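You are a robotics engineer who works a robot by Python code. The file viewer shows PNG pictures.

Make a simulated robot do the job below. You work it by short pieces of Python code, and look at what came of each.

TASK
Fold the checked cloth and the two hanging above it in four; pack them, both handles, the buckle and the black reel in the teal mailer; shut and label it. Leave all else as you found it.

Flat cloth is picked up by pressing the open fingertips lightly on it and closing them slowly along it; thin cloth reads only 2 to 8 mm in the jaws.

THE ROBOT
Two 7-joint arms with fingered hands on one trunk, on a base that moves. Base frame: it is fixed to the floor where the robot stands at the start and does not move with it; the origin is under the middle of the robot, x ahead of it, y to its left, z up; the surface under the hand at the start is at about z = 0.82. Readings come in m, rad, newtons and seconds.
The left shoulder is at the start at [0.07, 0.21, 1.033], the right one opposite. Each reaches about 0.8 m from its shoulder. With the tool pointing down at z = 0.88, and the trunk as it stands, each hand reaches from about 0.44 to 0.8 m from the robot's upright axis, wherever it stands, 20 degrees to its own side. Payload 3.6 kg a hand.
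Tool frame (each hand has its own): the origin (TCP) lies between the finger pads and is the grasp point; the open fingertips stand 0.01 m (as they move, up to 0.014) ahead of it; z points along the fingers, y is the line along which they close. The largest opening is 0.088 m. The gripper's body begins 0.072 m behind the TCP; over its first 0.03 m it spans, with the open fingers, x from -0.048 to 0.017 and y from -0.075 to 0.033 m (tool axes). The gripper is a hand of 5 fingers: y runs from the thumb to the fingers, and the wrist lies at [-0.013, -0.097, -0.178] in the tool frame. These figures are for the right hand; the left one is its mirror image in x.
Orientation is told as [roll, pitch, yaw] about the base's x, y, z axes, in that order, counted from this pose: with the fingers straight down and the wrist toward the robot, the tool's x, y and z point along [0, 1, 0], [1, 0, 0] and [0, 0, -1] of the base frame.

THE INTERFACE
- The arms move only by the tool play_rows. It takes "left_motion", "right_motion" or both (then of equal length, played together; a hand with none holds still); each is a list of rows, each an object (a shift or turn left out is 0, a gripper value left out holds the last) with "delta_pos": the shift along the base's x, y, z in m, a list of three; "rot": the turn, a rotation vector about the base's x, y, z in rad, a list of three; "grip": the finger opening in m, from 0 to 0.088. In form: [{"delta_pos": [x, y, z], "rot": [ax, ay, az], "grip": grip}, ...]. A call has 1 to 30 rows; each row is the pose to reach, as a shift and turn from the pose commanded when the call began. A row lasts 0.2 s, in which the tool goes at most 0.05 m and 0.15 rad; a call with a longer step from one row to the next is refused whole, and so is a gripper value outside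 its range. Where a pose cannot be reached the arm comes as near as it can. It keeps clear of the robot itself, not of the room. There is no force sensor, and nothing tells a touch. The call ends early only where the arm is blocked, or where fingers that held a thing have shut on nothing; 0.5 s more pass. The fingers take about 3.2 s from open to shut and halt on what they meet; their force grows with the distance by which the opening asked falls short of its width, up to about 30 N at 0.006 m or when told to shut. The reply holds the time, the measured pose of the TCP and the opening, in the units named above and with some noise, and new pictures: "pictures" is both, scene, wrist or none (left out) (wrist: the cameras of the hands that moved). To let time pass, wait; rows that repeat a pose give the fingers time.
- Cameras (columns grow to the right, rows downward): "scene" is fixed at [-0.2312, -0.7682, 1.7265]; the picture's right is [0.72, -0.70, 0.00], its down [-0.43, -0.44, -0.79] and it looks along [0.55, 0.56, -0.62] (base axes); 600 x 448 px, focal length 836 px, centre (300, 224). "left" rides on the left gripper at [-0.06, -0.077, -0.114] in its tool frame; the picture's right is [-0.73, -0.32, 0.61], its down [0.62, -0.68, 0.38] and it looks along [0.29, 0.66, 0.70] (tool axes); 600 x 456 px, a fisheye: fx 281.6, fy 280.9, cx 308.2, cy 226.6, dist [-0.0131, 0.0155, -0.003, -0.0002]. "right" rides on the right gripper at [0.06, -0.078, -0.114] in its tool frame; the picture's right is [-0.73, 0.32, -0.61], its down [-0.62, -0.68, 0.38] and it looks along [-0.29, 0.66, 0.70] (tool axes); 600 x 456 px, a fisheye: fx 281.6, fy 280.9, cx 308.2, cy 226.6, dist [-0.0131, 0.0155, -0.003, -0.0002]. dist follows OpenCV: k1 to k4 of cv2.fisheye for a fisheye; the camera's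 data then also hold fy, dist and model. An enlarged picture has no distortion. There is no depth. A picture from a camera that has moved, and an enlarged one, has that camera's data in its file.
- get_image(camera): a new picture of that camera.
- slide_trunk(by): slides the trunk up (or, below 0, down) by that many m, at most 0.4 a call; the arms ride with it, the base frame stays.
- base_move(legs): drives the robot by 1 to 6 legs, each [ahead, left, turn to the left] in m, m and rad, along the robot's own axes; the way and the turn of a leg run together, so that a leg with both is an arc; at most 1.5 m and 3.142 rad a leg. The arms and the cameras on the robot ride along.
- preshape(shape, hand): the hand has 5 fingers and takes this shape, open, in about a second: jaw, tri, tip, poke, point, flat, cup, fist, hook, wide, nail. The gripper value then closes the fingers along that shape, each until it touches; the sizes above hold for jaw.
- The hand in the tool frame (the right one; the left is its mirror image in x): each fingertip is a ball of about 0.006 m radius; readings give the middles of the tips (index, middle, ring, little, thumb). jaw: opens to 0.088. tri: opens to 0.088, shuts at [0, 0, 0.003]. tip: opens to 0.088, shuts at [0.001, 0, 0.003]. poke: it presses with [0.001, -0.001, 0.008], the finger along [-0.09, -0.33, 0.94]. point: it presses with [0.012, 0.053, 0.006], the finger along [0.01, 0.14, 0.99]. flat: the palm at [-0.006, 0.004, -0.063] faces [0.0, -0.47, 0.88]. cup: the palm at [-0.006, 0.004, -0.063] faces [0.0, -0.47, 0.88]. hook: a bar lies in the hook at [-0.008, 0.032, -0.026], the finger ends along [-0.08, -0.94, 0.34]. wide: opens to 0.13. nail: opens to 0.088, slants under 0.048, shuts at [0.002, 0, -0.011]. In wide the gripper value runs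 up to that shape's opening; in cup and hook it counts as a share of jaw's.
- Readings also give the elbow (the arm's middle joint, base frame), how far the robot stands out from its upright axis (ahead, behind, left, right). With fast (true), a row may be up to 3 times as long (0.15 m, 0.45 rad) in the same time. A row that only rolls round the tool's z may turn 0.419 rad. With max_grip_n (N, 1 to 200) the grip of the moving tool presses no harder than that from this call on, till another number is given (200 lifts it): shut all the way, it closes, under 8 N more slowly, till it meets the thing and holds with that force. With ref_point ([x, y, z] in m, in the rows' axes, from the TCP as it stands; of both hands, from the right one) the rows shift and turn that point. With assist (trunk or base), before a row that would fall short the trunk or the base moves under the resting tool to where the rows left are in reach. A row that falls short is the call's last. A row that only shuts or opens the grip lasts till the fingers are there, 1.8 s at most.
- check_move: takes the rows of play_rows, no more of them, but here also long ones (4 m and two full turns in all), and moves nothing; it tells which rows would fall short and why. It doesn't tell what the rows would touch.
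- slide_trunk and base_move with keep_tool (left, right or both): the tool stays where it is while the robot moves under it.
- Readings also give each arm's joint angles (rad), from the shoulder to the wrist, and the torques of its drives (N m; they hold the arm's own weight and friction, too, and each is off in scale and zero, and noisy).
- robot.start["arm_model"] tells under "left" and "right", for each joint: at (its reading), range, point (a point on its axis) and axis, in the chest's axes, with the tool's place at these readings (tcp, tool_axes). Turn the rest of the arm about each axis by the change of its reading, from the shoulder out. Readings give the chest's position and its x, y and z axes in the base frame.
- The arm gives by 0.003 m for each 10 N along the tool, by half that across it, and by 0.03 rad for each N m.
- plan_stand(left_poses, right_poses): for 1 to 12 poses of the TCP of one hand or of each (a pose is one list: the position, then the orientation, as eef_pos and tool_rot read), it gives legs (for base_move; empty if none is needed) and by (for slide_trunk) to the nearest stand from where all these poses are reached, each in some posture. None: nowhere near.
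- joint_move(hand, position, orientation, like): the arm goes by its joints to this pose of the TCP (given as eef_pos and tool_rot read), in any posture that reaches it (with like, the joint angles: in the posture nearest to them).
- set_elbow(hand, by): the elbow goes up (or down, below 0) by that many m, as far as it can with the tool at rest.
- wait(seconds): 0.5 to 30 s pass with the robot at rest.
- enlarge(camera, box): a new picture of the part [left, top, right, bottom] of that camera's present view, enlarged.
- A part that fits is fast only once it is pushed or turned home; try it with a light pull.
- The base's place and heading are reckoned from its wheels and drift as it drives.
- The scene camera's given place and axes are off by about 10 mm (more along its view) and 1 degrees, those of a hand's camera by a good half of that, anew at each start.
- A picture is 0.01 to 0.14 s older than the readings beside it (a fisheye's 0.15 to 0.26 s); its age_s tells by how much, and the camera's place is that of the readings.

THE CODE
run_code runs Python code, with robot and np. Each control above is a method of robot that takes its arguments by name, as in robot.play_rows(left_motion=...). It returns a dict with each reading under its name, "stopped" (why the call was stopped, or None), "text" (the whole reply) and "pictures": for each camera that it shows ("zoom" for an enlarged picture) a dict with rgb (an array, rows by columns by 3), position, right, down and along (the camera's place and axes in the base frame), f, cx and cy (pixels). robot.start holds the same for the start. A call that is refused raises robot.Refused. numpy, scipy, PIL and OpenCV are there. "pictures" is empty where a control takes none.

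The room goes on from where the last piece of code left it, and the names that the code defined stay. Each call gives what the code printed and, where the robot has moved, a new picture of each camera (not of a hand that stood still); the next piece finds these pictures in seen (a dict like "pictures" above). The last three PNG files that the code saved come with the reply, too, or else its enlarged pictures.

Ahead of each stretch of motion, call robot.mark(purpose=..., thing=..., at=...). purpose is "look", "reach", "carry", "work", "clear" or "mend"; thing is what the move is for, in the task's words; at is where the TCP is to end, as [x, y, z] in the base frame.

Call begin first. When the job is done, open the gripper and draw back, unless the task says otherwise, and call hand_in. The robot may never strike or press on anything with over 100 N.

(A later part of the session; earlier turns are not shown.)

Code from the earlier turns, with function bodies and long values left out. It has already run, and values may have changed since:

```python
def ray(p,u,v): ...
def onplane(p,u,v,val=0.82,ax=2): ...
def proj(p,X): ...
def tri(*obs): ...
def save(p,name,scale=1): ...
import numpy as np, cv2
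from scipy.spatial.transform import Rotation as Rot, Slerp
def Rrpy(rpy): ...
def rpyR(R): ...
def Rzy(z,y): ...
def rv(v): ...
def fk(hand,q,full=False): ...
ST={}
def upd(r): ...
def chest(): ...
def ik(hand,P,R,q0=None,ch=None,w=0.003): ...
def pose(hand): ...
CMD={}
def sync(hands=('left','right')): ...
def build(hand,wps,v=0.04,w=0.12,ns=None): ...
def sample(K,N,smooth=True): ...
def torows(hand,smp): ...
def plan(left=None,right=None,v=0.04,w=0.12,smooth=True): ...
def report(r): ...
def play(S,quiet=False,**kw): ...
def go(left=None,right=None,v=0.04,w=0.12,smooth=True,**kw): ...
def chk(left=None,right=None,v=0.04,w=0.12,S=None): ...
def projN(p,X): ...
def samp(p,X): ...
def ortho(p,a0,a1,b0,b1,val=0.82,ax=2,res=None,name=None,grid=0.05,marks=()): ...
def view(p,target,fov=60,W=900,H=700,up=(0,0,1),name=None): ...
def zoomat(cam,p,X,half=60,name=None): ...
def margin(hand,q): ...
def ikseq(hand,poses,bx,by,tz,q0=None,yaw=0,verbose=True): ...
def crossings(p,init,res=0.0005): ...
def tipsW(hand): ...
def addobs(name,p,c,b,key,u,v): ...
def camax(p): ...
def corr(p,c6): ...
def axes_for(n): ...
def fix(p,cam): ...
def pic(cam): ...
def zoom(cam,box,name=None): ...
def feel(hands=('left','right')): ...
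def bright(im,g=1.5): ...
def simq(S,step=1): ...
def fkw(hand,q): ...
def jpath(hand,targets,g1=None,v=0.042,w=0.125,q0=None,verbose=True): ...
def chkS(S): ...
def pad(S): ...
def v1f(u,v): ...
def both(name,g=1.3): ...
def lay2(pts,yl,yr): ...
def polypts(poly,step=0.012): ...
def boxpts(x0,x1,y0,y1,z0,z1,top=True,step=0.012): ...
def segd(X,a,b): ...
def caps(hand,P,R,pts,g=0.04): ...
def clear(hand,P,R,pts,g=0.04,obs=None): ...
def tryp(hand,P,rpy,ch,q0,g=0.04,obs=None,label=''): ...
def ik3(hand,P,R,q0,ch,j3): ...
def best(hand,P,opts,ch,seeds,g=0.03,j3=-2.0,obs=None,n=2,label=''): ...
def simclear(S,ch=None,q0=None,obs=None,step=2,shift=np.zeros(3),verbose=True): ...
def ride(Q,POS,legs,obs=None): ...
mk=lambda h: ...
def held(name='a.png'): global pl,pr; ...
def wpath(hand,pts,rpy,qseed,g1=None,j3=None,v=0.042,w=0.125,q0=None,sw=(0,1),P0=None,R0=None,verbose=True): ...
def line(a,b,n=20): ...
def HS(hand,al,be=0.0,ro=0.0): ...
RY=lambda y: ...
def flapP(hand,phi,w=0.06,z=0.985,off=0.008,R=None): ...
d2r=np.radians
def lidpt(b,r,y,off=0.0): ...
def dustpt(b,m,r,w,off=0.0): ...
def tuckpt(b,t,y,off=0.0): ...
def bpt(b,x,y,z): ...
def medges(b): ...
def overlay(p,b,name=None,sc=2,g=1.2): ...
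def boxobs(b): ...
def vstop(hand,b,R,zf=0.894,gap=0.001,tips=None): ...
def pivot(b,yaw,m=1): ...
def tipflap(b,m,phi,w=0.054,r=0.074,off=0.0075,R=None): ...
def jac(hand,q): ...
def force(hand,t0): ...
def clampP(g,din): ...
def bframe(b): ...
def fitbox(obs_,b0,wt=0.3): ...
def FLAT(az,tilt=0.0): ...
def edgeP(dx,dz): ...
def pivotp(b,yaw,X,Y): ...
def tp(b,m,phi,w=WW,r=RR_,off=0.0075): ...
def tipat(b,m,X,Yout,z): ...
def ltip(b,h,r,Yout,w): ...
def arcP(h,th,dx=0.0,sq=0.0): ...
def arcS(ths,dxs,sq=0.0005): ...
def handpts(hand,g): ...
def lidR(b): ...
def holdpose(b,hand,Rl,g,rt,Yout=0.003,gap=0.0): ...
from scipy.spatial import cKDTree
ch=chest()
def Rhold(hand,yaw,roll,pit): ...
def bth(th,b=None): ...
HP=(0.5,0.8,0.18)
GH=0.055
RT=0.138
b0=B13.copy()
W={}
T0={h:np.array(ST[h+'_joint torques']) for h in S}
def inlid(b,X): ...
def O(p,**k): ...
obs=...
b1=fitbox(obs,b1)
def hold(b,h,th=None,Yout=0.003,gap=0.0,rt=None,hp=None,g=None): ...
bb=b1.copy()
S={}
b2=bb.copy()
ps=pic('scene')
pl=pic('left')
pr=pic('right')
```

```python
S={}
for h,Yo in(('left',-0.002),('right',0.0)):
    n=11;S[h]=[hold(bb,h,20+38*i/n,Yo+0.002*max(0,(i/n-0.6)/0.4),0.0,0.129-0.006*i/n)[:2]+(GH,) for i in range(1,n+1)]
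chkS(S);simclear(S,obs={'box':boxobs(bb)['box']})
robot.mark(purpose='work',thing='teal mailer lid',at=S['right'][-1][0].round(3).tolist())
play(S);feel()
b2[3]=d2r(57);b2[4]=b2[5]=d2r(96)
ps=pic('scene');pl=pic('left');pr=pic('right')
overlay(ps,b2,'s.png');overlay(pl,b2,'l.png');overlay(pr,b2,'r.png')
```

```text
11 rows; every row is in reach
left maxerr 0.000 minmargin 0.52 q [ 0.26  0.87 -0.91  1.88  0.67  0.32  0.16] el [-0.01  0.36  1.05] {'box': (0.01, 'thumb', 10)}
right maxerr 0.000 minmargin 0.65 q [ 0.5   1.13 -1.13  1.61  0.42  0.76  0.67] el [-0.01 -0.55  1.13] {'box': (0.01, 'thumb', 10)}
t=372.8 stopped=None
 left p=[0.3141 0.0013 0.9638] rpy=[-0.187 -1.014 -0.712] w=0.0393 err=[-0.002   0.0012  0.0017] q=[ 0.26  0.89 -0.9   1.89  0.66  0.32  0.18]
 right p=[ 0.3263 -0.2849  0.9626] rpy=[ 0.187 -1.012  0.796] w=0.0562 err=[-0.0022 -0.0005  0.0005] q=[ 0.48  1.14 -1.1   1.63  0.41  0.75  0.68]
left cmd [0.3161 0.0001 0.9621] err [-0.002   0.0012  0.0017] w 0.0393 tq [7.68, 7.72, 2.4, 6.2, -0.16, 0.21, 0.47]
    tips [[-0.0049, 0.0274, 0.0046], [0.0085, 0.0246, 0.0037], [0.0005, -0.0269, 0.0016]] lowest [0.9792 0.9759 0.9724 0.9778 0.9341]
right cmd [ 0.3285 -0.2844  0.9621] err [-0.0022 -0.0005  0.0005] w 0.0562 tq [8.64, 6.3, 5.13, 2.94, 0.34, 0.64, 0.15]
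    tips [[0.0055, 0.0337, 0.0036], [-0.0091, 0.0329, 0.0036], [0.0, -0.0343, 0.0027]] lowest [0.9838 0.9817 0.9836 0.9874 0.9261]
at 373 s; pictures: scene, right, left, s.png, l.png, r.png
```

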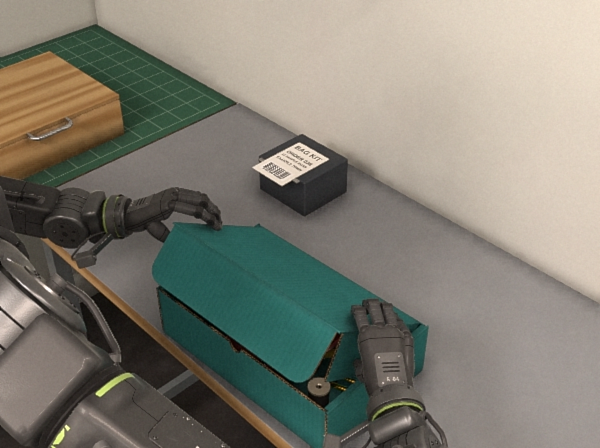

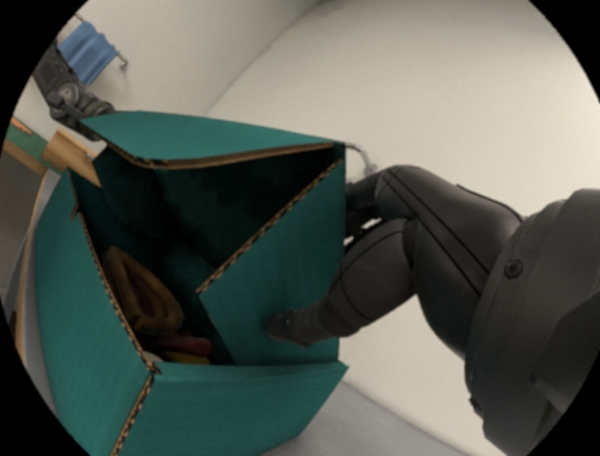

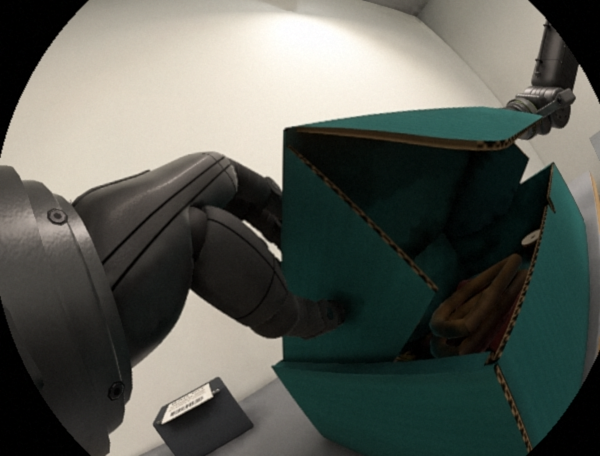

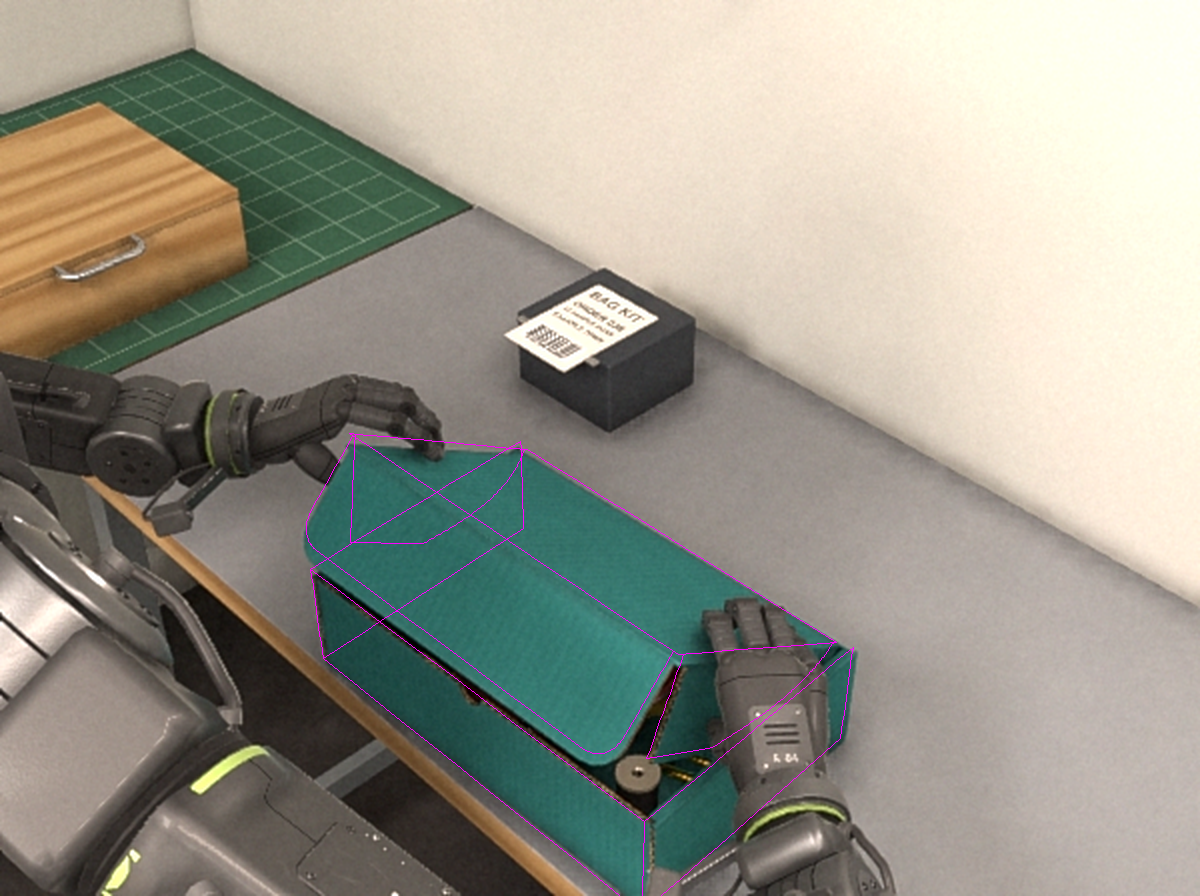

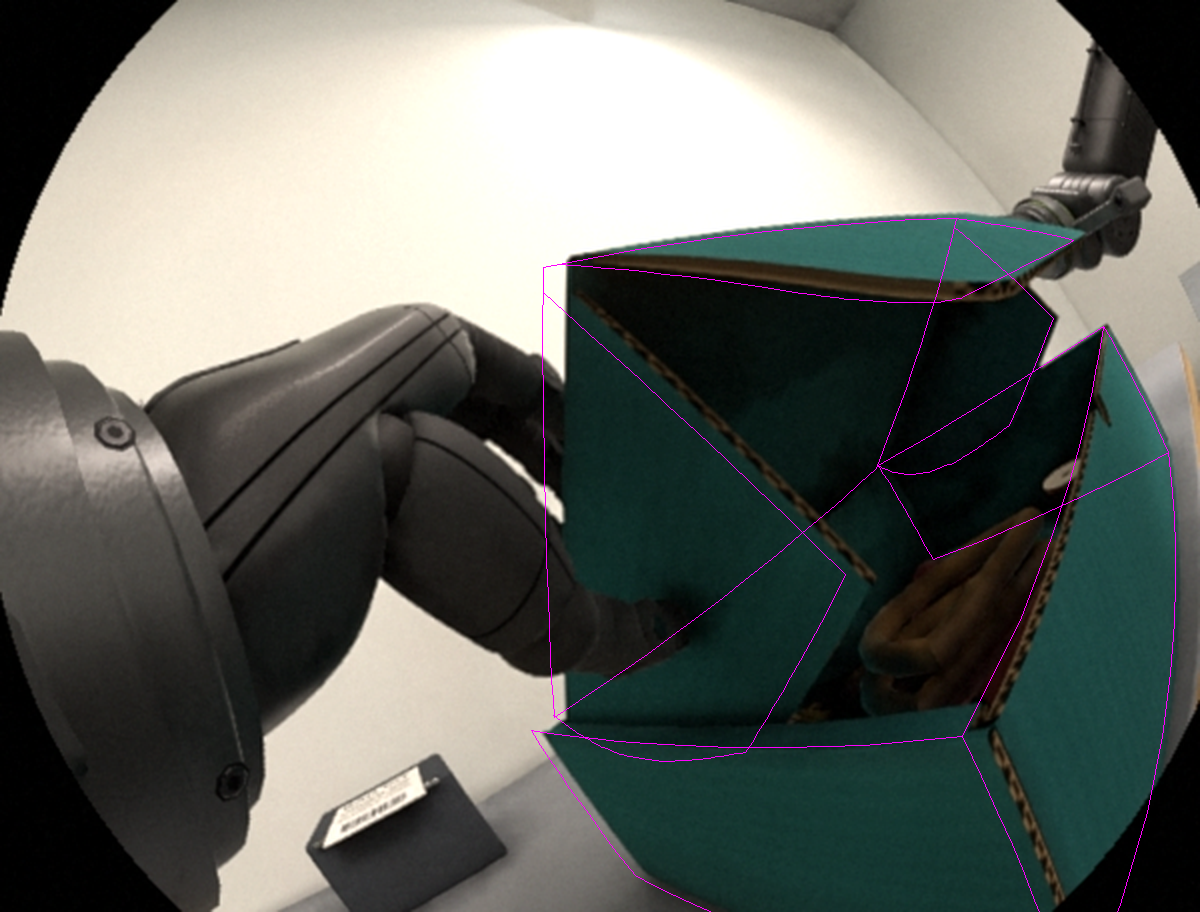

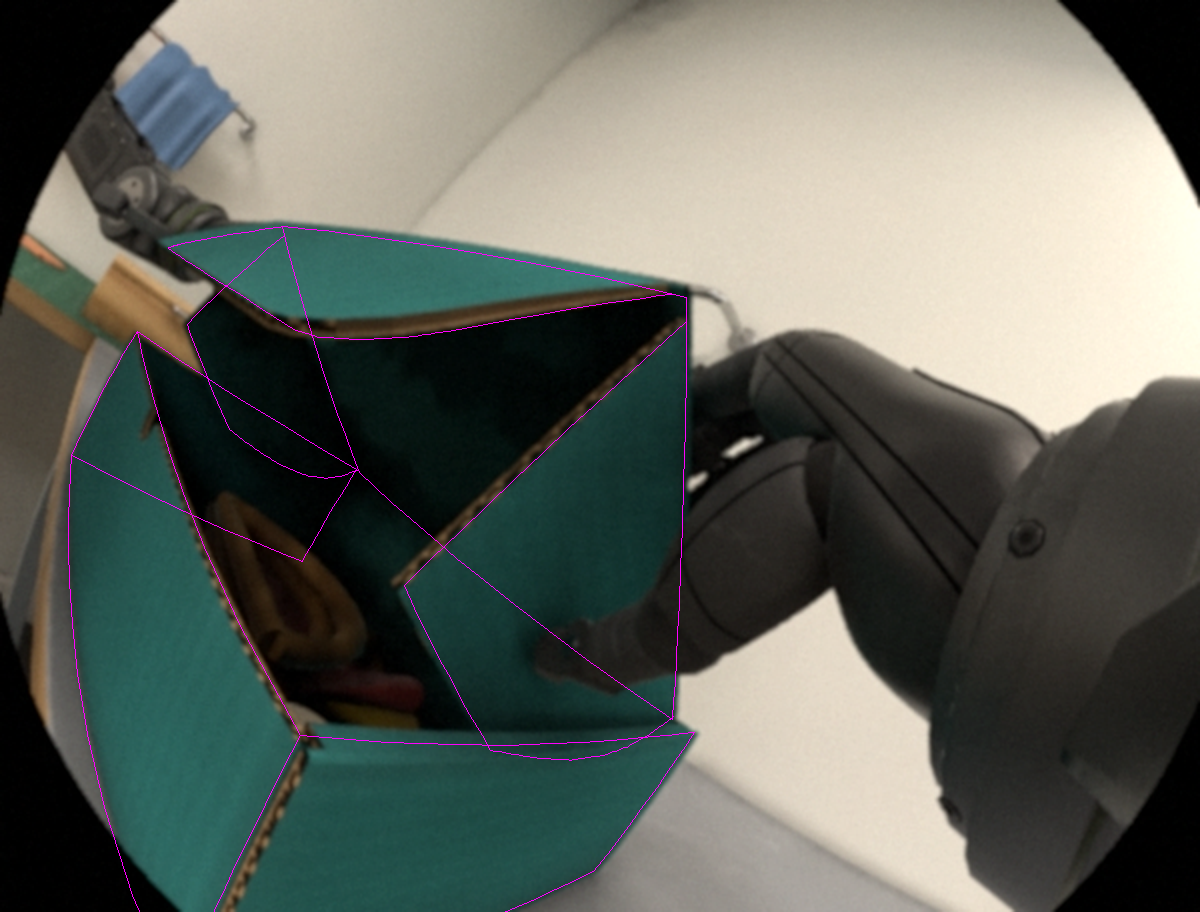

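```python
obs=O(ps,LL=(349,444),LR=(683,657),FLt=(313,573),FRt=(650,820),BRt=(857,655),DR=(648,757))+O(pl,LL=(568,258),LR=(957,212),DL=(877,582),FLt=(992,730),FRt=(1106,326),BLt=(543,735),DR=(1057,319))+O(pr,LR=(692,285),LL=(283,221),DR=(392,585),FRt=(303,740),FLt=(138,331),BRt=(697,733),DL=(185,323))
b3=fitbox(obs,b2)
for h in S: print(h,inlid(b3,tipsW(h)).round(4).tolist())
def setb(b,th=None,ps=None,ph=None):
    b=b.copy()
    if th is not None: b[3]=d2r(th)
    if ps is not None: b[6]=d2r(ps)
    if ph is not None: b[4]=b[5]=d2r(ph)
    return b
SHUT=np.array([[0.005,0.006,0.003],[-0.009,0.006,0.003],[-0.023,0.006,0],[-0.036,0.008,-0.01],[0,-0.007,0.003]])
def press(b,R,r,Y,depth=0.0,tips=SHUT):
    L=tips@R.T@lidR(b);return lidpt(b,r,Y,0.0075-depth-L[:,0].min())
RP=Rrpy([0.2,-0.3,1.0])
P0,R0=CMD['right'];RL=lidR(b3);n_,Y_,e_=RL.T
mid=lambda s:rv(s*Rot.from_matrix(RP@R0.T).as_rotvec())@R0
th3=np.degrees(b3[3])
Wr=[(P0-0.012*Y_+0.003*n_,R0,0.06,2),(P0-0.022*Y_+0.04*n_,mid(0.15),0.05,2),(lidpt(b3,0.118,-0.135,0.048),mid(0.5),0.035,3),(lidpt(b3,0.108,-0.04,0.035),mid(0.9),0.015,4),(press(b3,RP,0.105,0.0,-0.012),RP,0.005,2),(press(setb(b3,th=max(th3+1.5,60)),RP,0.105,0.0),RP,0.0,2)]
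Pl,Rl=CMD['left'];ix=tipsW('left')[0];dR=rv(-0.2*e_)
Pl2=ix+dR@(Pl-ix)-0.004*n_;print((dR@(tipsW('left')[4]-ix)+ix-tipsW('left')[4])@RL)
Wl=[(Pl2,dR@Rl,0.056,2),(Pl2,dR@Rl,0.056,13)]
S=plan(left=Wl,right=Wr);chkS(S);simclear(S,obs={'box':boxobs(b3)['box']})
ob=boxobs(setb(b3,ph=88));KW={k:cKDTree(ob[k]) for k in('lid','tuck','dR','dL','box')}
def hclear(h,rows,KW):
    for i,(P,R,g) in enumerate(rows):
        nm,X,r=handpts(h,g);X=X@R.T+P;o={}
        for k in KW:
            d=KW[k].query(X)[0]-r;j=d.argmin()
            if d[j]<0.02:o[k]=(round(float(d[j]),3),nm[j])
        print(i,P.round(3),round(g,3),o)
hclear('right',S['right'],KW)
```

```text
box [ 0.4396 -0.1385] yaw 2.7 lid 57.2 dustR 98.4 dustL 94.9 tuck 78.1  [('LL', 2.1), ('LR', 1.3), ('FLt', 0.9), ('FRt', 2.1), ('BRt', 1.7), ('DR', 1.3), ('LL', 1.7), ('LR', 3.9), ('DL', 3.5), ('FLt', 1.7), ('FRt', 1.2), ('BLt', 4.0), ('DR', 1.4), ('LR', 2.5), ('LL', 2.6), ('DR', 1.0), ('FRt', 1.3), ('FLt', 2.8), ('BRt', 1.1), ('DL', 1.0)]
left [[0.0026, 0.1293, 0.1327], [0.0049, 0.1391, 0.1233], [0.0058, 0.1514, 0.1152], [0.0142, 0.1663, 0.1122], [-0.045, 0.1545, 0.1234]]
right [[0.0069, -0.1229, 0.1348], [0.0112, -0.1321, 0.1242], [0.0177, -0.143, 0.1177], [0.0238, -0.157, 0.1151], [-0.0538, -0.1514, 0.1224]]
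[0.0059 0.009  0.    ]
15 rows; every row is in reach
left maxerr 0.000 minmargin 0.61 q [ 0.49  0.98 -1.12  1.9   0.57  0.24  0.3 ] el [0.02 0.38 1.09] {'box': (0.01, 'thumb', 0)}
right maxerr 0.000 minmargin 0.43 q [ 1.63  0.76 -2.13  1.73 -0.5   0.21  2.14] el [ 0.15 -0.48  1.26] {'box': (0.01, 'thumb', 0)}
0 [ 0.329 -0.291  0.963] 0.057 {'lid': (0.004, 'f'), 'dR': (-0.0, 'th'), 'box': (0.015, 'th')}
1 [ 0.331 -0.296  0.965] 0.06 {'lid': (0.007, 'f'), 'dR': (0.005, 'th'), 'box': (0.016, 'th')}
2 [ 0.339 -0.302  0.978] 0.055 {'lid': (0.02, 'f'), 'dR': (0.011, 'th')}
3 [ 0.351 -0.305  0.996] 0.05 {'lid': (0.018, 'th'), 'dR': (0.016, 'th')}
4 [ 0.361 -0.301  1.005] 0.045 {'lid': (0.014, 'th'), 'dR': (0.014, 'th')}
5 [ 0.369 -0.29   1.012] 0.04 {'lid': (0.016, 'th'), 'dR': (0.016, 'th')}
6 [ 0.373 -0.277  1.015] 0.035 {}
7 [ 0.373 -0.258  1.014] 0.03 {}
8 [ 0.372 -0.233  1.009] 0.025 {}
9 [ 0.371 -0.206  1.004] 0.02 {}
10 [ 0.37  -0.182  0.999] 0.015 {'lid': (0.019, 'th')}
11 [ 0.368 -0.157  0.995] 0.01 {'lid': (0.017, 'th')}
12 [ 0.365 -0.142  0.99 ] 0.005 {'lid': (0.014, 'th')}
13 [ 0.361 -0.142  0.983] 0.002 {'lid': (0.007, 'th')}
14 [ 0.356 -0.142  0.975] 0.0 {'lid': (-0.001, 'th')}
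at 373 s; pictures: scene
```

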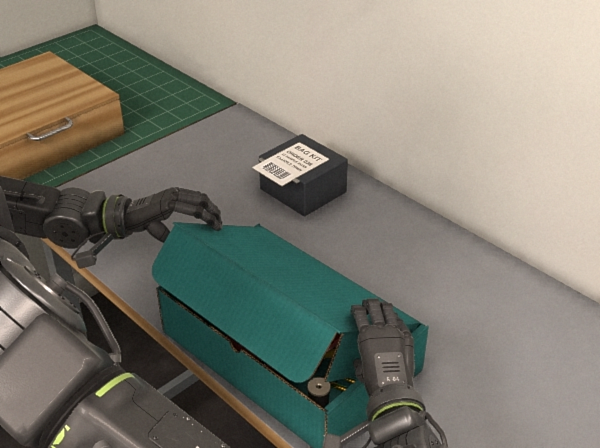

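```python
RP=Rrpy([0.3,-0.5,0.85]);print(RP.round(2))
Wr=[(P0-0.012*Y_+0.003*n_,R0,0.06,2),(P0-0.022*Y_+0.04*n_,mid(0.15),0.05,2),(lidpt(b3,0.118,-0.135,0.05),mid(0.5),0.035,3),(lidpt(b3,0.108,-0.04,0.037),mid(0.9),0.015,4),(press(b3,RP,0.103,0.0,-0.012),RP,0.005,2),(press(setb(b3,th=60),RP,0.103,0.0),RP,0.0,2)]
S=plan(left=Wl,right=Wr);chkS(S);simclear(S,obs={'box':boxobs(b3)['box']});hclear('right',S['right'],KW)
```

```text
[[-0.81  0.58  0.08]
 [ 0.52  0.66  0.54]
 [ 0.26  0.48 -0.84]]
15 rows; every row is in reach
left maxerr 0.000 minmargin 0.61 q [ 0.49  0.98 -1.12  1.9   0.57  0.24  0.3 ] el [0.02 0.38 1.09] {'box': (0.01, 'thumb', 0)}
right maxerr 0.000 minmargin 0.63 q [ 1.31  0.88 -1.82  1.75 -0.2   0.16  1.73] el [ 0.12 -0.5   1.2 ] {'box': (0.01, 'thumb', 0)}
0 [ 0.329 -0.291  0.963] 0.057 {'lid': (0.004, 'f'), 'dR': (-0.0, 'th'), 'box': (0.015, 'th')}
1 [ 0.331 -0.296  0.965] 0.06 {'lid': (0.007, 'f'), 'dR': (0.005, 'th'), 'box': (0.016, 'th')}
2 [ 0.339 -0.302  0.978] 0.055 {'lid': (0.02, 'f'), 'dR': (0.011, 'th')}
3 [ 0.351 -0.305  0.996] 0.05 {'lid': (0.018, 'th'), 'dR': (0.015, 'th')}
4 [ 0.361 -0.301  1.006] 0.045 {'lid': (0.013, 'th'), 'dR': (0.013, 'th')}
5 [ 0.37  -0.29   1.014] 0.04 {'lid': (0.016, 'th'), 'dR': (0.016, 'th')}
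6 [ 0.374 -0.277  1.017] 0.035 {}
7 [ 0.374 -0.258  1.015] 0.03 {}
8 [ 0.373 -0.233  1.011] 0.025 {}
9 [ 0.372 -0.206  1.006] 0.02 {}
10 [ 0.371 -0.182  1.001] 0.015 {'lid': (0.019, 'th')}
11 [ 0.37  -0.156  0.995] 0.01 {'lid': (0.017, 'th')}
12 [ 0.368 -0.142  0.989] 0.005 {'lid': (0.013, 'th')}
13 [ 0.364 -0.142  0.982] 0.002 {'lid': (0.006, 'th'), 'tuck': (0.019, 'cam')}
14 [ 0.358 -0.142  0.975] 0.0 {'lid': (-0.003, 'th'), 'tuck': (0.013, 'wr'), 'dR': (0.014, 'wr')}
at 373 s; pictures: scene
```

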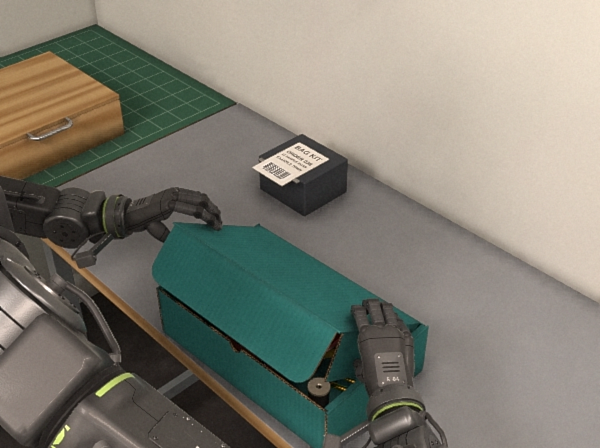

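```python
RP=Rrpy([0.2,-0.3,1.0])
Wr=[(P0-0.012*Y_+0.003*n_,R0,0.06,2),(P0-0.022*Y_+0.04*n_,mid(0.15),0.05,2),(lidpt(b3,0.118,-0.135,0.05),mid(0.5),0.035,3),(lidpt(b3,0.108,-0.04,0.037),mid(0.9),0.015,4),(press(b3,RP,0.103,0.0,-0.012),RP,0.005,2),(press(setb(b3,th=60),RP,0.103,0.0),RP,0.0,2)]
S=plan(left=Wl,right=Wr)
robot.mark(purpose='reach',thing='teal mailer lid (hold it down at the middle)',at=S['right'][-1][0].round(3).tolist())
play(S);feel()
b4=setb(b3,th=60,ph=88)
ps=pic('scene');pl=pic('left');pr=pic('right')
overlay(ps,b4,'s.png');overlay(pl,b4,'l.png');overlay(pr,b4,'r.png')
```

```text
t=377.2 stopped=None
 left p=[0.3152 0.0055 0.962 ] rpy=[-0.003 -0.885 -0.967] w=0.0574 err=[-0.0004  0.0012  0.0004] q=[ 0.48  0.99 -1.11  1.92  0.57  0.24  0.3 ]
 right p=[ 0.3578 -0.1421  0.9744] rpy=[ 0.199 -0.298  0.997] w=0.0000 err=[0.0005 0.0003 0.0001] q=[ 1.62  0.77 -2.11  1.74 -0.61  0.21  2.23]
left cmd [0.3156 0.0043 0.9616] err [-0.0004  0.0012  0.0004] w 0.0574 tq [9.17, 7.02, 3.68, 6.56, 0.0, 0.51, 0.44]
    tips [[-0.0049, 0.0334, 0.003], [0.009, 0.0343, 0.0041], [0.0001, -0.0347, 0.003]] lowest [0.98   0.9799 0.9822 0.9899 0.9272]
right cmd [ 0.3573 -0.1424  0.9743] err [0.0005 0.0003 0.0001] w 0.0 tq [13.21, 0.06, 5.88, 0.44, 0.16, -0.3, 0.09]
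    tips [[0.006, 0.0027, 0.0042], [-0.0096, 0.0018, 0.0027], [-0.0008, -0.0012, 0.0007]] lowest [0.9664 0.9646 0.9642 0.9726 0.9672]
at 377 s; pictures: scene, right, left, s.png, l.png, r.png
```

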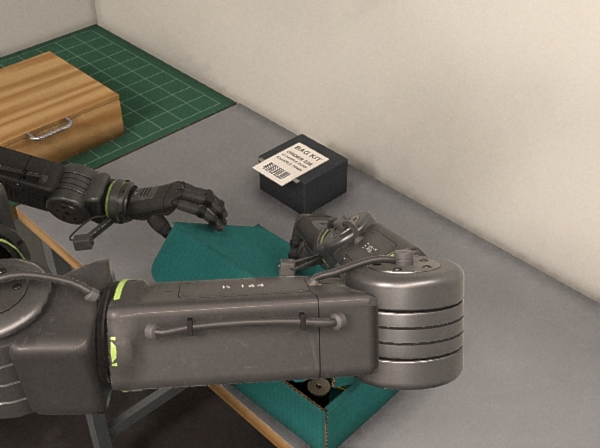

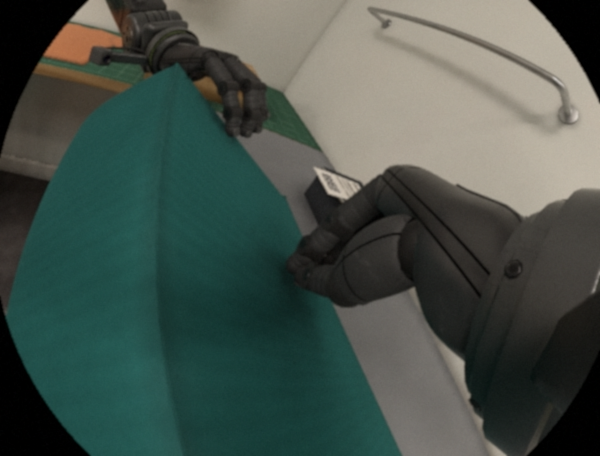

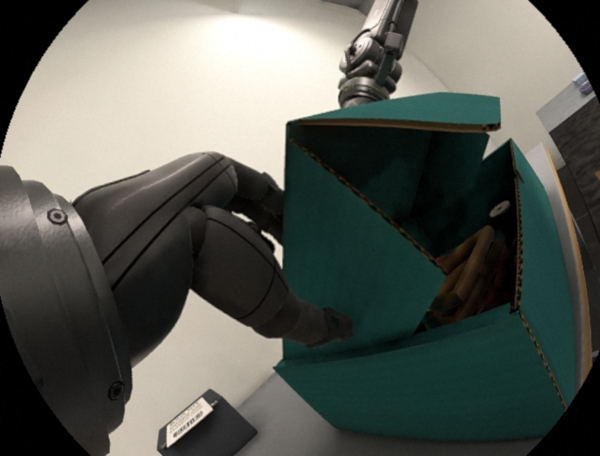

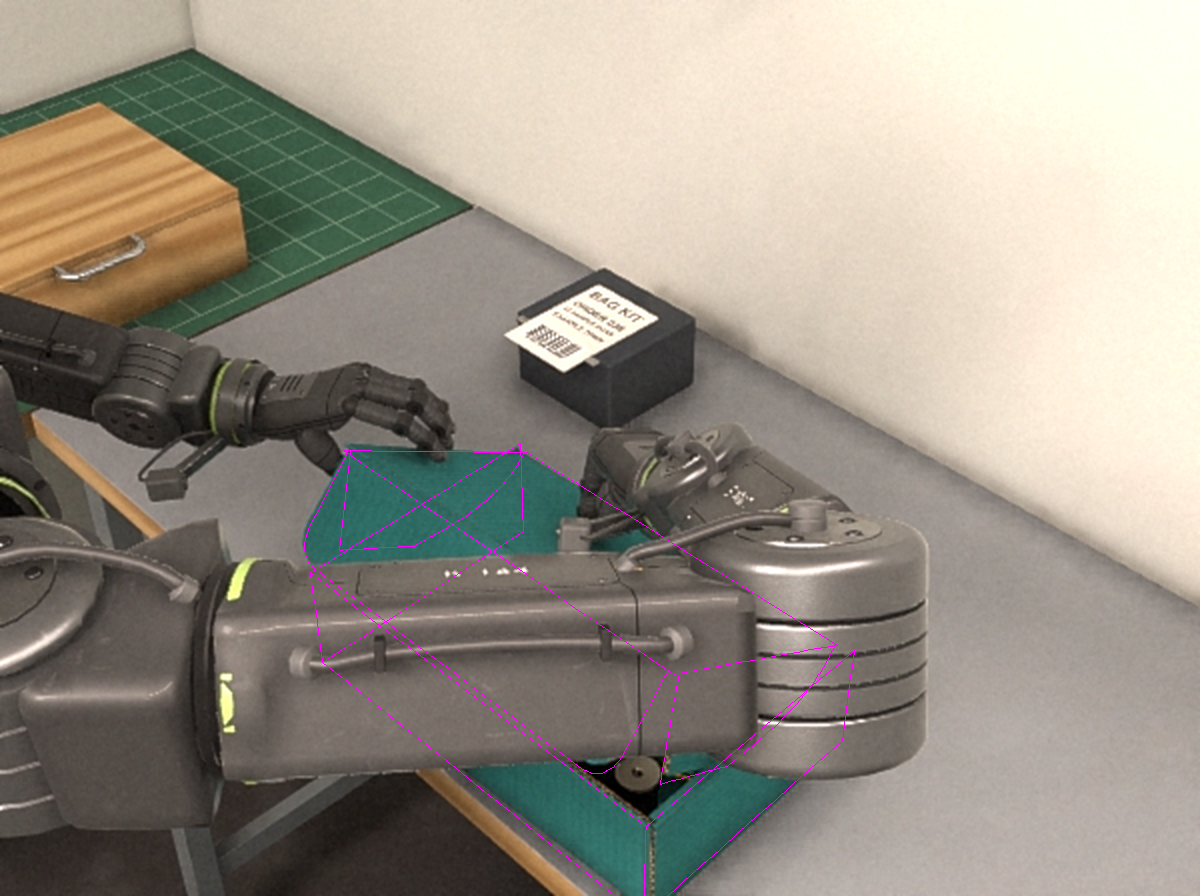

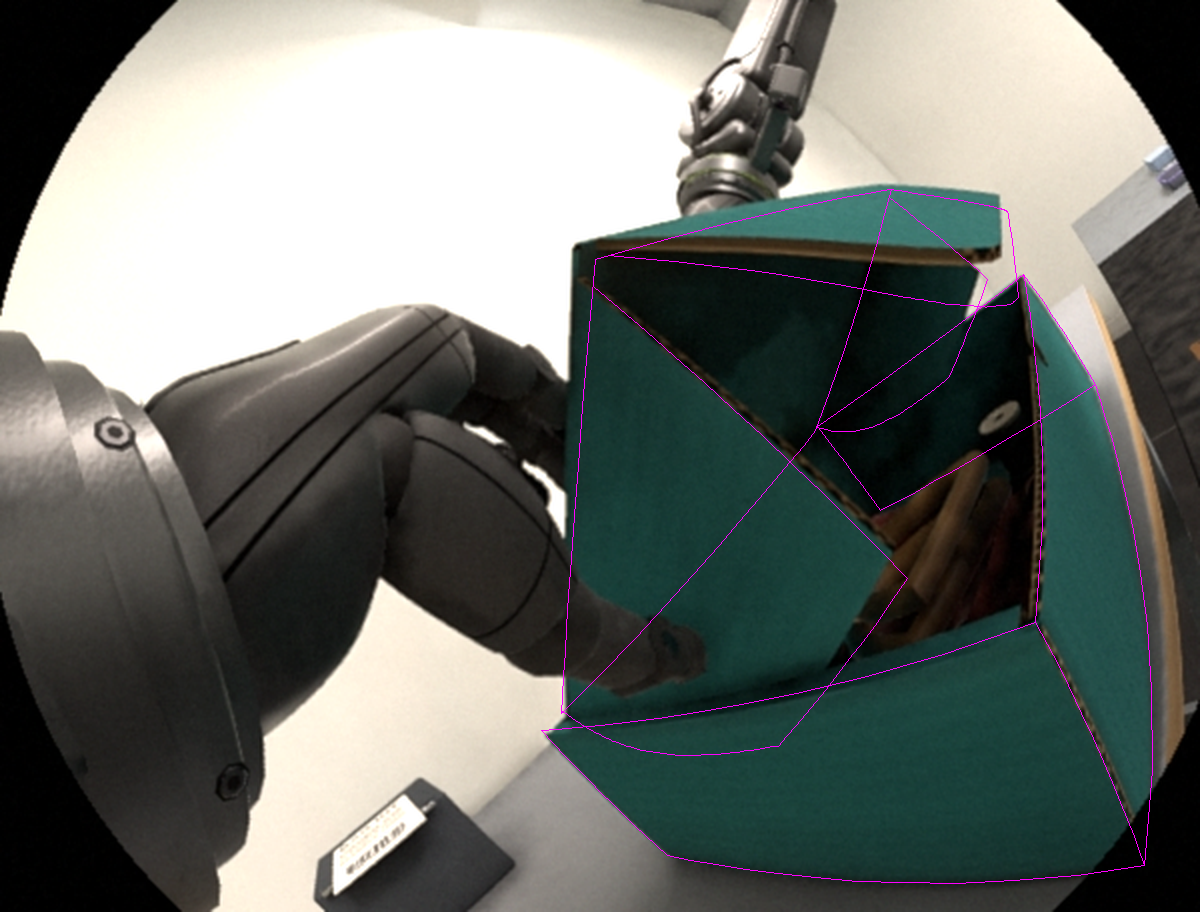

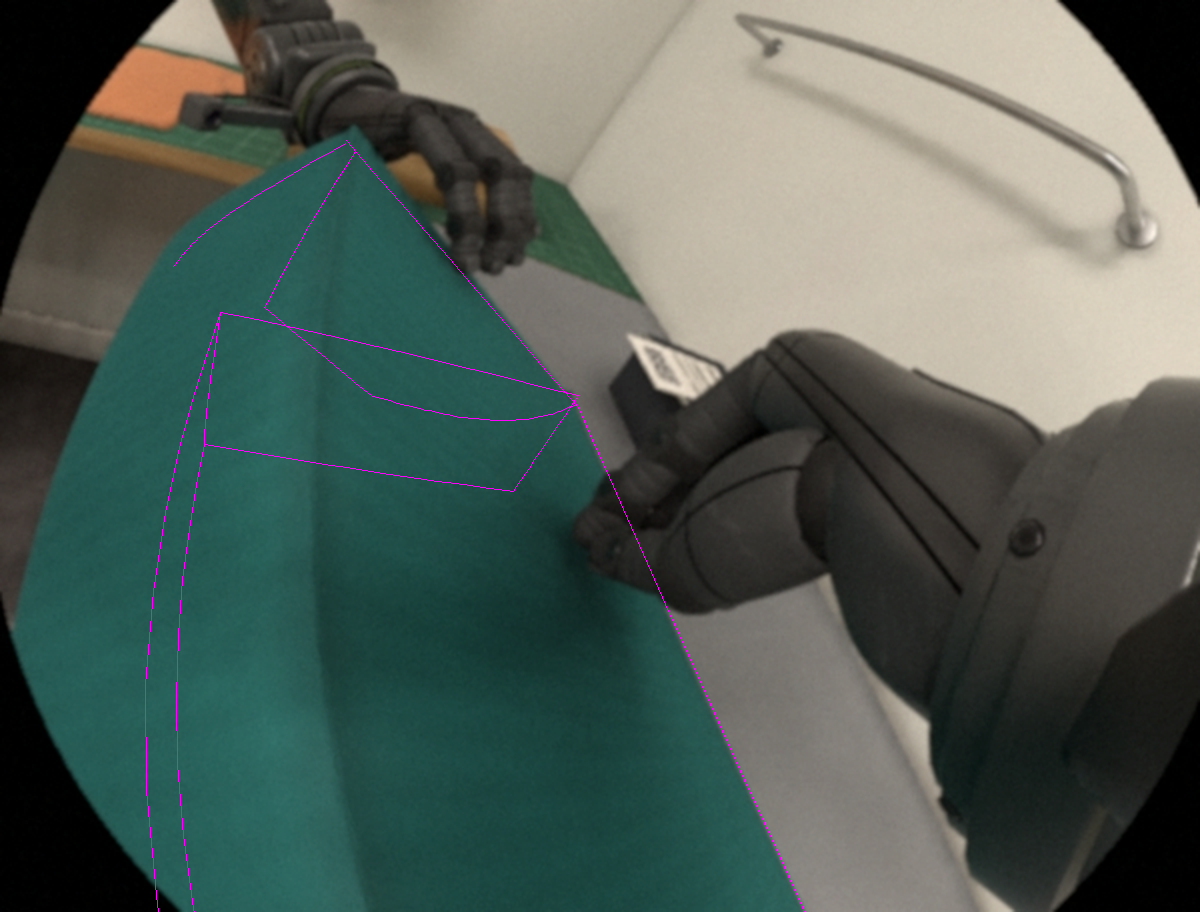

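```python
Pl_,Rl_=pose('left')
def intool(u,v,x):
    d=Rl_.T@ray(pl,u/2,v/2);c=Rl_.T@(np.array(pl['position'])-Pl_);return (c+d*(x-c[0])/d[0]).round(3)
for nm_,u,v,x in(('tip',712,715,0),('IP',660,680,0),('MCP',565,620,-0.002),('base',475,515,-0.004),('itip',595,420,-0.005),('DIP',545,392,-0.006),('PIP',490,360,-0.008),('iMCP',420,345,-0.01)): print(nm_,intool(u,v,x))
```

```text
tip [ 0.    -0.053  0.005]
IP [ 0.    -0.044 -0.012]
MCP [-0.002 -0.036 -0.039]
base [-0.004 -0.02  -0.058]
itip [-0.005  0.045  0.004]
DIP [-0.006  0.039 -0.022]
PIP [-0.008  0.031 -0.046]
iMCP [-0.01   0.013 -0.071]
at 377 s; pictures: none, as the robot has not moved
```

```python
def handpts(hand,g):
    m=1 if hand=='right' else -1;h=g/2+0.006;out=[]
    def seg(name,A,B,ra,rb,n=5):
        for s in np.linspace(0,1,n): out.append((name,np.array(A)*(1-s)+np.array(B)*s,ra*(1-s)+rb*s))
    t0=(0,-h,0.002);t1=(0.002,-0.028-0.16*h,-0.038);t2=(0.004,-0.02,-0.06);t3=(0.002,-0.04,-0.095)
    seg('th',t0,t1,0.0065,0.0105,7);seg('th2',t1,t2,0.0105,0.016);seg('th3',t2,t3,0.016,0.018)
    for x,xm,dz in((0.005,0.009,0),(-0.009,-0.007,0),(-0.023,-0.022,-0.003),(-0.036,-0.037,-0.017)):
        f0=(x,h-0.001,0.002+dz);f1=((x+xm)/2,0.4*h+0.018,-0.038+dz/2);f2=(xm,0.018,-0.068)
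        seg('f',f0,f1,0.0065,0.008);seg('f2',f1,f2,0.008,0.011);seg('palm',(xm,0.01,-0.073),(xm*0.7-0.004,-0.04,-0.1),0.013,0.015,6)
    seg('cam',(0.06,-0.078,-0.114),(0.05,-0.09,-0.14),0.022,0.022,3);seg('wr',(-0.013,-0.052,-0.118),(-0.013,-0.097,-0.178),0.036,0.045,4)
    return [o[0] for o in out],np.array([o[1] for o in out])*[m,1,1],np.array([o[2] for o in out])
GT=0.088
def tpush(b,R,th,psi,t,Y,off=0.0078): return tuckpt(setb(b,th,psi),t,Y,off)-R@np.array([0,-(GT/2+0.006),0.002])
_,XR,rR=handpts('right',0.0)
for al,be,ro in((0.6,0.3,1.3),(0.6,0.15,1.57),(0.45,0.3,1.3),(0.45,0.15,1.3),(0.45,0.3,1.57),(0.3,0.3,1.57),(0.7,0.1,1.2),(0.6,0.25,1.0)):
    R=HS('left',al,be,ro);q=np.array(ST['left_joint angles']);out=[]
    for th,psi,t,off in((61,78,0.055,0.025),(61,107,0.055,0.0078),(69.5,106,0.05,0.0078)):
        P=tpush(b3,R,th,psi,t,0.05,off);ob=boxobs(setb(b3,th,psi,88));nm,X,r=handpts('left',GT);X=X@R.T+P;o={}
        for k in('lid','tuck','box'):
            d=(cKDTree(ob[k]).query(X)[0]-r)[(3 if k=='tuck' else 0):];j=d.argmin();o[k]=(round(float(d[j]),3),nm[j+(3 if k=='tuck' else 0)])
        XX=XR@RP.T+press(setb(b3,th),RP,0.103,0.0);o['R']=round(float((np.linalg.norm(X[:,None]-XX[None],axis=2)-r[:,None]-rR[None]).min()),3)
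        q,e,a=ik('left',P,R,q,ch);out.append((o,q.round(1).tolist(),round(e,3),(P+R@[0.013,-0.097,-0.178]).round(2).tolist()))
    print(al,be,ro)
    for o in out: print('    ',*o)
```

```text
0.6 0.3 1.3
     {'lid': (0.054, 'th'), 'tuck': (0.035, 'th'), 'box': (0.068, 'th'), 'R': 0.092} [-0.5, 0.1, -0.5, 2.2, 0.3, 0.2, -0.2] 0.0 [0.06, 0.01, 0.99]
     {'lid': (0.022, 'f2'), 'tuck': (0.016, 'th'), 'box': (0.039, 'th'), 'R': 0.075} [-0.3, 0.1, -0.5, 2.0, 0.4, 0.2, -0.2] 0.0 [0.09, 0.01, 0.96]
     {'lid': (0.02, 'palm'), 'tuck': (0.014, 'th'), 'box': (0.015, 'th'), 'R': 0.073} [-0.3, 0.1, -0.5, 1.9, 0.4, 0.3, -0.2] 0.0 [0.09, 0.01, 0.94]
0.6 0.15 1.57
     {'lid': (0.054, 'th'), 'tuck': (0.035, 'th'), 'box': (0.068, 'th'), 'R': 0.087} [-0.3, 0.3, -0.7, 2.1, 0.4, 0.5, -0.4] 0.0 [0.06, 0.02, 0.96]
     {'lid': (0.038, 'f'), 'tuck': (0.017, 'th'), 'box': (0.039, 'th'), 'R': 0.08} [-0.2, 0.3, -0.7, 1.9, 0.4, 0.5, -0.4] 0.0 [0.1, 0.02, 0.94]
     {'lid': (0.034, 'palm'), 'tuck': (0.016, 'th'), 'box': (0.015, 'th'), 'R': 0.081} [-0.2, 0.3, -0.7, 1.8, 0.4, 0.6, -0.3] 0.0 [0.09, 0.02, 0.91]
0.45 0.3 1.3
     {'lid': (0.054, 'th'), 'tuck': (0.036, 'th'), 'box': (0.068, 'th'), 'R': 0.098} [-0.5, -0.0, -0.5, 2.2, 0.3, 0.3, -0.4] 0.0 [0.04, -0.02, 0.99]
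     {'lid': (0.027, 'f'), 'tuck': (0.017, 'th'), 'box': (0.039, 'th'), 'R': 0.079} [-0.4, -0.0, -0.5, 2.0, 0.4, 0.3, -0.4] 0.0 [0.08, -0.02, 0.96]
     {'lid': (0.026, 'f2'), 'tuck': (0.015, 'th'), 'box': (0.015, 'th'), 'R': 0.076} [-0.4, 0.0, -0.5, 1.9, 0.4, 0.4, -0.3] 0.0 [0.07, -0.02, 0.94]
0.45 0.15 1.3
     {'lid': (0.054, 'th'), 'tuck': (0.035, 'th'), 'box': (0.068, 'th'), 'R': 0.107} [-0.4, 0.1, -0.7, 2.1, 0.6, 0.6, -0.5] 0.0 [0.04, -0.02, 0.96]
     {'lid': (0.026, 'f'), 'tuck': (0.017, 'th'), 'box': (0.039, 'th'), 'R': 0.093} [-0.3, 0.1, -0.6, 1.9, 0.6, 0.6, -0.5] 0.0 [0.08, -0.02, 0.93]
     {'lid': (0.027, 'f2'), 'tuck': (0.016, 'th'), 'box': (0.015, 'th'), 'R': 0.09} [-0.3, 0.2, -0.7, 1.8, 0.6, 0.7, -0.4] 0.0 [0.07, -0.02, 0.91]
0.45 0.3 1.57
     {'lid': (0.054, 'th'), 'tuck': (0.037, 'th'), 'box': (0.068, 'th'), 'R': 0.077} [-0.5, 0.1, -0.6, 2.2, 0.2, 0.2, -0.4] 0.0 [0.05, -0.01, 0.99]
     {'lid': (0.036, 'f'), 'tuck': (0.017, 'th'), 'box': (0.039, 'th'), 'R': 0.075} [-0.4, 0.1, -0.5, 2.0, 0.2, 0.3, -0.4] 0.0 [0.08, -0.0, 0.96]
     {'lid': (0.037, 'th'), 'tuck': (0.016, 'th'), 'box': (0.015, 'th'), 'R': 0.072} [-0.4, 0.1, -0.6, 1.9, 0.2, 0.3, -0.4] 0.0 [0.08, -0.01, 0.94]
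0.3 0.3 1.57
     {'lid': (0.054, 'th'), 'tuck': (0.037, 'th'), 'box': (0.068, 'th'), 'R': 0.08} [-0.6, -0.1, -0.6, 2.1, 0.2, 0.3, -0.6] 0.0 [0.04, -0.03, 0.99]
     {'lid': (0.036, 'f'), 'tuck': (0.018, 'th'), 'box': (0.039, 'th'), 'R': 0.075} [-0.4, -0.1, -0.5, 2.0, 0.2, 0.3, -0.5] 0.0 [0.07, -0.03, 0.96]
     {'lid': (0.038, 'th'), 'tuck': (0.017, 'th'), 'box': (0.015, 'th'), 'R': 0.072} [-0.4, -0.0, -0.5, 1.9, 0.2, 0.4, -0.5] 0.0 [0.07, -0.03, 0.94]
0.7 0.1 1.2
     {'lid': (0.051, 'f'), 'tuck': (0.032, 'th'), 'box': (0.068, 'th'), 'R': 0.11} [-0.3, 0.4, -0.7, 2.0, 0.7, 0.6, -0.3] 0.0 [0.07, 0.02, 0.95]
     {'lid': (0.011, 'f2'), 'tuck': (0.011, 'f2'), 'box': (0.039, 'th'), 'R': 0.092} [-0.1, 0.3, -0.7, 1.9, 0.7, 0.6, -0.2] 0.0 [0.1, 0.02, 0.92]
     {'lid': (0.008, 'f2'), 'tuck': (0.008, 'f2'), 'box': (0.015, 'th'), 'R': 0.089} [-0.1, 0.4, -0.8, 1.8, 0.7, 0.7, -0.2] 0.0 [0.1, 0.02, 0.9]
0.6 0.25 1.0
     {'lid': (0.035, 'f'), 'tuck': (0.034, 'th'), 'box': (0.068, 'th'), 'R': 0.113} [-0.5, 0.0, -0.5, 2.1, 0.5, 0.3, -0.2] 0.0 [0.05, -0.01, 0.98]
     {'lid': (0.003, 'f2'), 'tuck': (0.003, 'f2'), 'box': (0.039, 'th'), 'R': 0.085} [-0.4, 0.0, -0.5, 2.0, 0.6, 0.3, -0.2] 0.0 [0.08, -0.0, 0.95]
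     {'lid': (0.002, 'f2'), 'tuck': (0.001, 'f2'), 'box': (0.015, 'th'), 'R': 0.081} [-0.4, 0.1, -0.5, 1.9, 0.6, 0.4, -0.1] 0.0 [0.08, -0.0, 0.93]
at 377 s; pictures: none, as the robot has not moved
```

```python
RT_=HS('left',0.7,0.25,1.6);YT=0.04
P0,R0=CMD['left'];midl=lambda s:rv(s*Rot.from_matrix(RT_@R0.T).as_rotvec())@R0
Pp=tpush(b3,RT_,61.5,78,0.055,YT,0.02);print(Pp)
Wl=[(P0+0.02*Y_+0.016*n_+[-0.006,0,0],midl(0.1),0.066,2),(np.array([0.265,0.028,1.015]),midl(0.5),0.082,3),(np.array([0.222,-0.025,1.032]),midl(0.9),GT,3),(Pp,RT_,GT,3)]
Pr=press(setb(b3,61.5),RP,0.103,0.015,0.002)
Wr=[(Pr,RP,0.0,3),(Pr,RP,0.0,8)]
S=plan(left=Wl,right=Wr);chkS(S);simclear(S,obs={'box':boxobs(b3)['box']})
ob=boxobs(setb(b3,60,78,88));KW={k:cKDTree(ob[k]) for k in('lid','tuck','dR','dL','box')};hclear('left',S['left'],KW)
S2={'left':S['left']+[(tpush(b3,RT_,*a,YT),RT_,GT) for a in((61.5,78,0.055),(61.5,107,0.055),(69.5,106,0.05))]};chkS(S2)
```

```text
[ 0.2201 -0.1168  1.0256]
11 rows; every row is in reach
left maxerr 0.000 minmargin 0.27 q [-0.19  0.4  -0.75  2.11  0.58  0.3  -0.5 ] el [-0.12  0.24  0.97] {'box': (0.019, 'thumb', 0)}
right maxerr 0.000 minmargin 0.45 q [ 1.61  0.73 -2.12  1.74 -0.6   0.18  2.24] el [ 0.16 -0.47  1.25] {}
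0 [0.317 0.017 0.967] 0.061 {'lid': (0.013, 'f'), 'dL': (0.015, 'f')}
1 [0.317 0.025 0.975] 0.066 {}
2 [0.307 0.026 0.988] 0.071 {}
3 [0.286 0.028 1.003] 0.077 {}
4 [0.265 0.028 1.015] 0.082 {}
5 [0.247 0.019 1.023] 0.084 {}
6 [ 0.23  -0.001  1.029] 0.086 {'tuck': (0.01, 'th')}
7 [ 0.222 -0.025  1.032] 0.088 {'tuck': (0.013, 'th')}
8 [ 0.221 -0.051  1.032] 0.088 {'tuck': (0.013, 'th')}
9 [ 0.22  -0.082  1.03 ] 0.088 {'tuck': (0.013, 'th')}
10 [ 0.22  -0.117  1.026] 0.088 {'tuck': (0.011, 'th')}
14 rows; every row is in reach
at 377 s; pictures: scene
```

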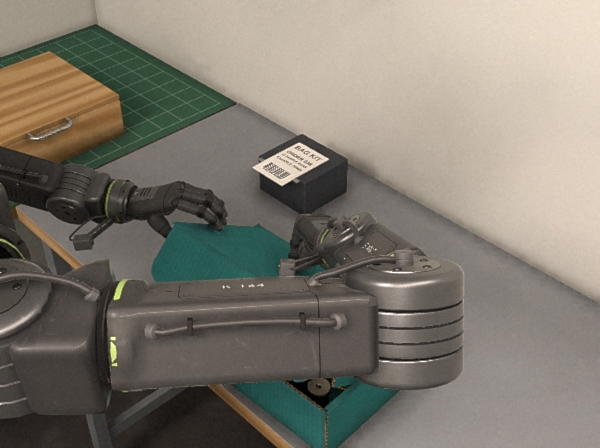

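```python
Wl=[(P0+0.02*Y_+0.016*n_+[-0.006,0,0],midl(0.1),0.066,2),(np.array([0.26,0.03,1.017]),midl(0.5),0.082,3),(np.array([0.216,-0.025,1.035]),midl(0.9),GT,3),(Pp+[-0.002,0.01,0.002],RT_,GT,3),(tpush(b3,RT_,61.5,78,0.055,YT),RT_,GT,2)]
Wr=[(Pr,RP,0.0,3),(Pr,RP,0.0,10)]
S=plan(left=Wl,right=Wr)
robot.mark(purpose='reach',thing='teal mailer tuck flap',at=S['left'][-1][0].round(3).tolist())
play(S)
T0={h:np.array(ST[h+'_joint torques']) for h in('left','right')}
S={'left':[(tpush(b3,RT_,61.5,a,0.055,YT),RT_,GT) for a in np.linspace(78,107,7)[1:]]}
robot.mark(purpose='work',thing='teal mailer tuck flap',at=S['left'][-1][0].round(3).tolist())
play(S);feel()
b4=setb(b3,61.5,107,88)
ps=pic('scene');pl=pic('left');pr=pic('right')
overlay(ps,b4,'s.png');overlay(pl,b4,'l.png');overlay(pr,b4,'r.png')
```

```text
t=380.4 stopped=None
 left p=[ 0.2284 -0.1155  1.0188] rpy=[ 0.112 -1.312 -0.817] w=0.0874 err=[-0.001   0.0009  0.0012] q=[-0.18  0.4  -0.74  2.09  0.54  0.3  -0.44]
 right p=[ 0.3542 -0.1276  0.9708] rpy=[ 0.199 -0.298  0.997] w=0.0000 err=[ 0.0001 -0.0001  0.0004] q=[ 1.62  0.72 -2.13  1.74 -0.6   0.17  2.25]
t=382.2 stopped=None
 left p=[ 0.2514 -0.1144  1.0025] rpy=[ 0.106 -1.311 -0.812] w=0.0796 err=[-0.001   0.0009  0.0004] q=[-0.1   0.4  -0.76  1.98  0.55  0.35 -0.39]
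 right p=[ 0.354  -0.1276  0.9706] rpy=[ 0.199 -0.298  0.997] w=0.0000 err=[-0.0001 -0.0001  0.0002] q=[ 1.62  0.72 -2.13  1.74 -0.6   0.17  2.25]
left cmd [ 0.2524 -0.1153  1.0021] err [-0.001   0.0009  0.0004] w 0.0796 tq [4.47, 1.79, 1.55, 8.99, -0.13, 0.44, 0.25]
    tips [[-0.0053, 0.0478, 0.0032], [0.0088, 0.0509, 0.0035], [-0.0003, -0.0487, 0.0009]] lowest [1.0417 1.045  1.0464 1.0483 0.9492]
right cmd [ 0.3541 -0.1275  0.9704] err [-0.0001 -0.0001  0.0002] w 0.0 tq [12.62, -0.35, 5.19, 0.68, 0.07, -0.04, 0.07]
    tips [[0.0062, 0.002, 0.0032], [-0.0101, 0.0021, 0.0041], [-0.0015, 0.0003, 0.0011]] lowest [0.9634 0.9595 0.9601 0.9676 0.9634]
at 384 s; pictures: scene, right, left, s.png, l.png, r.png
```

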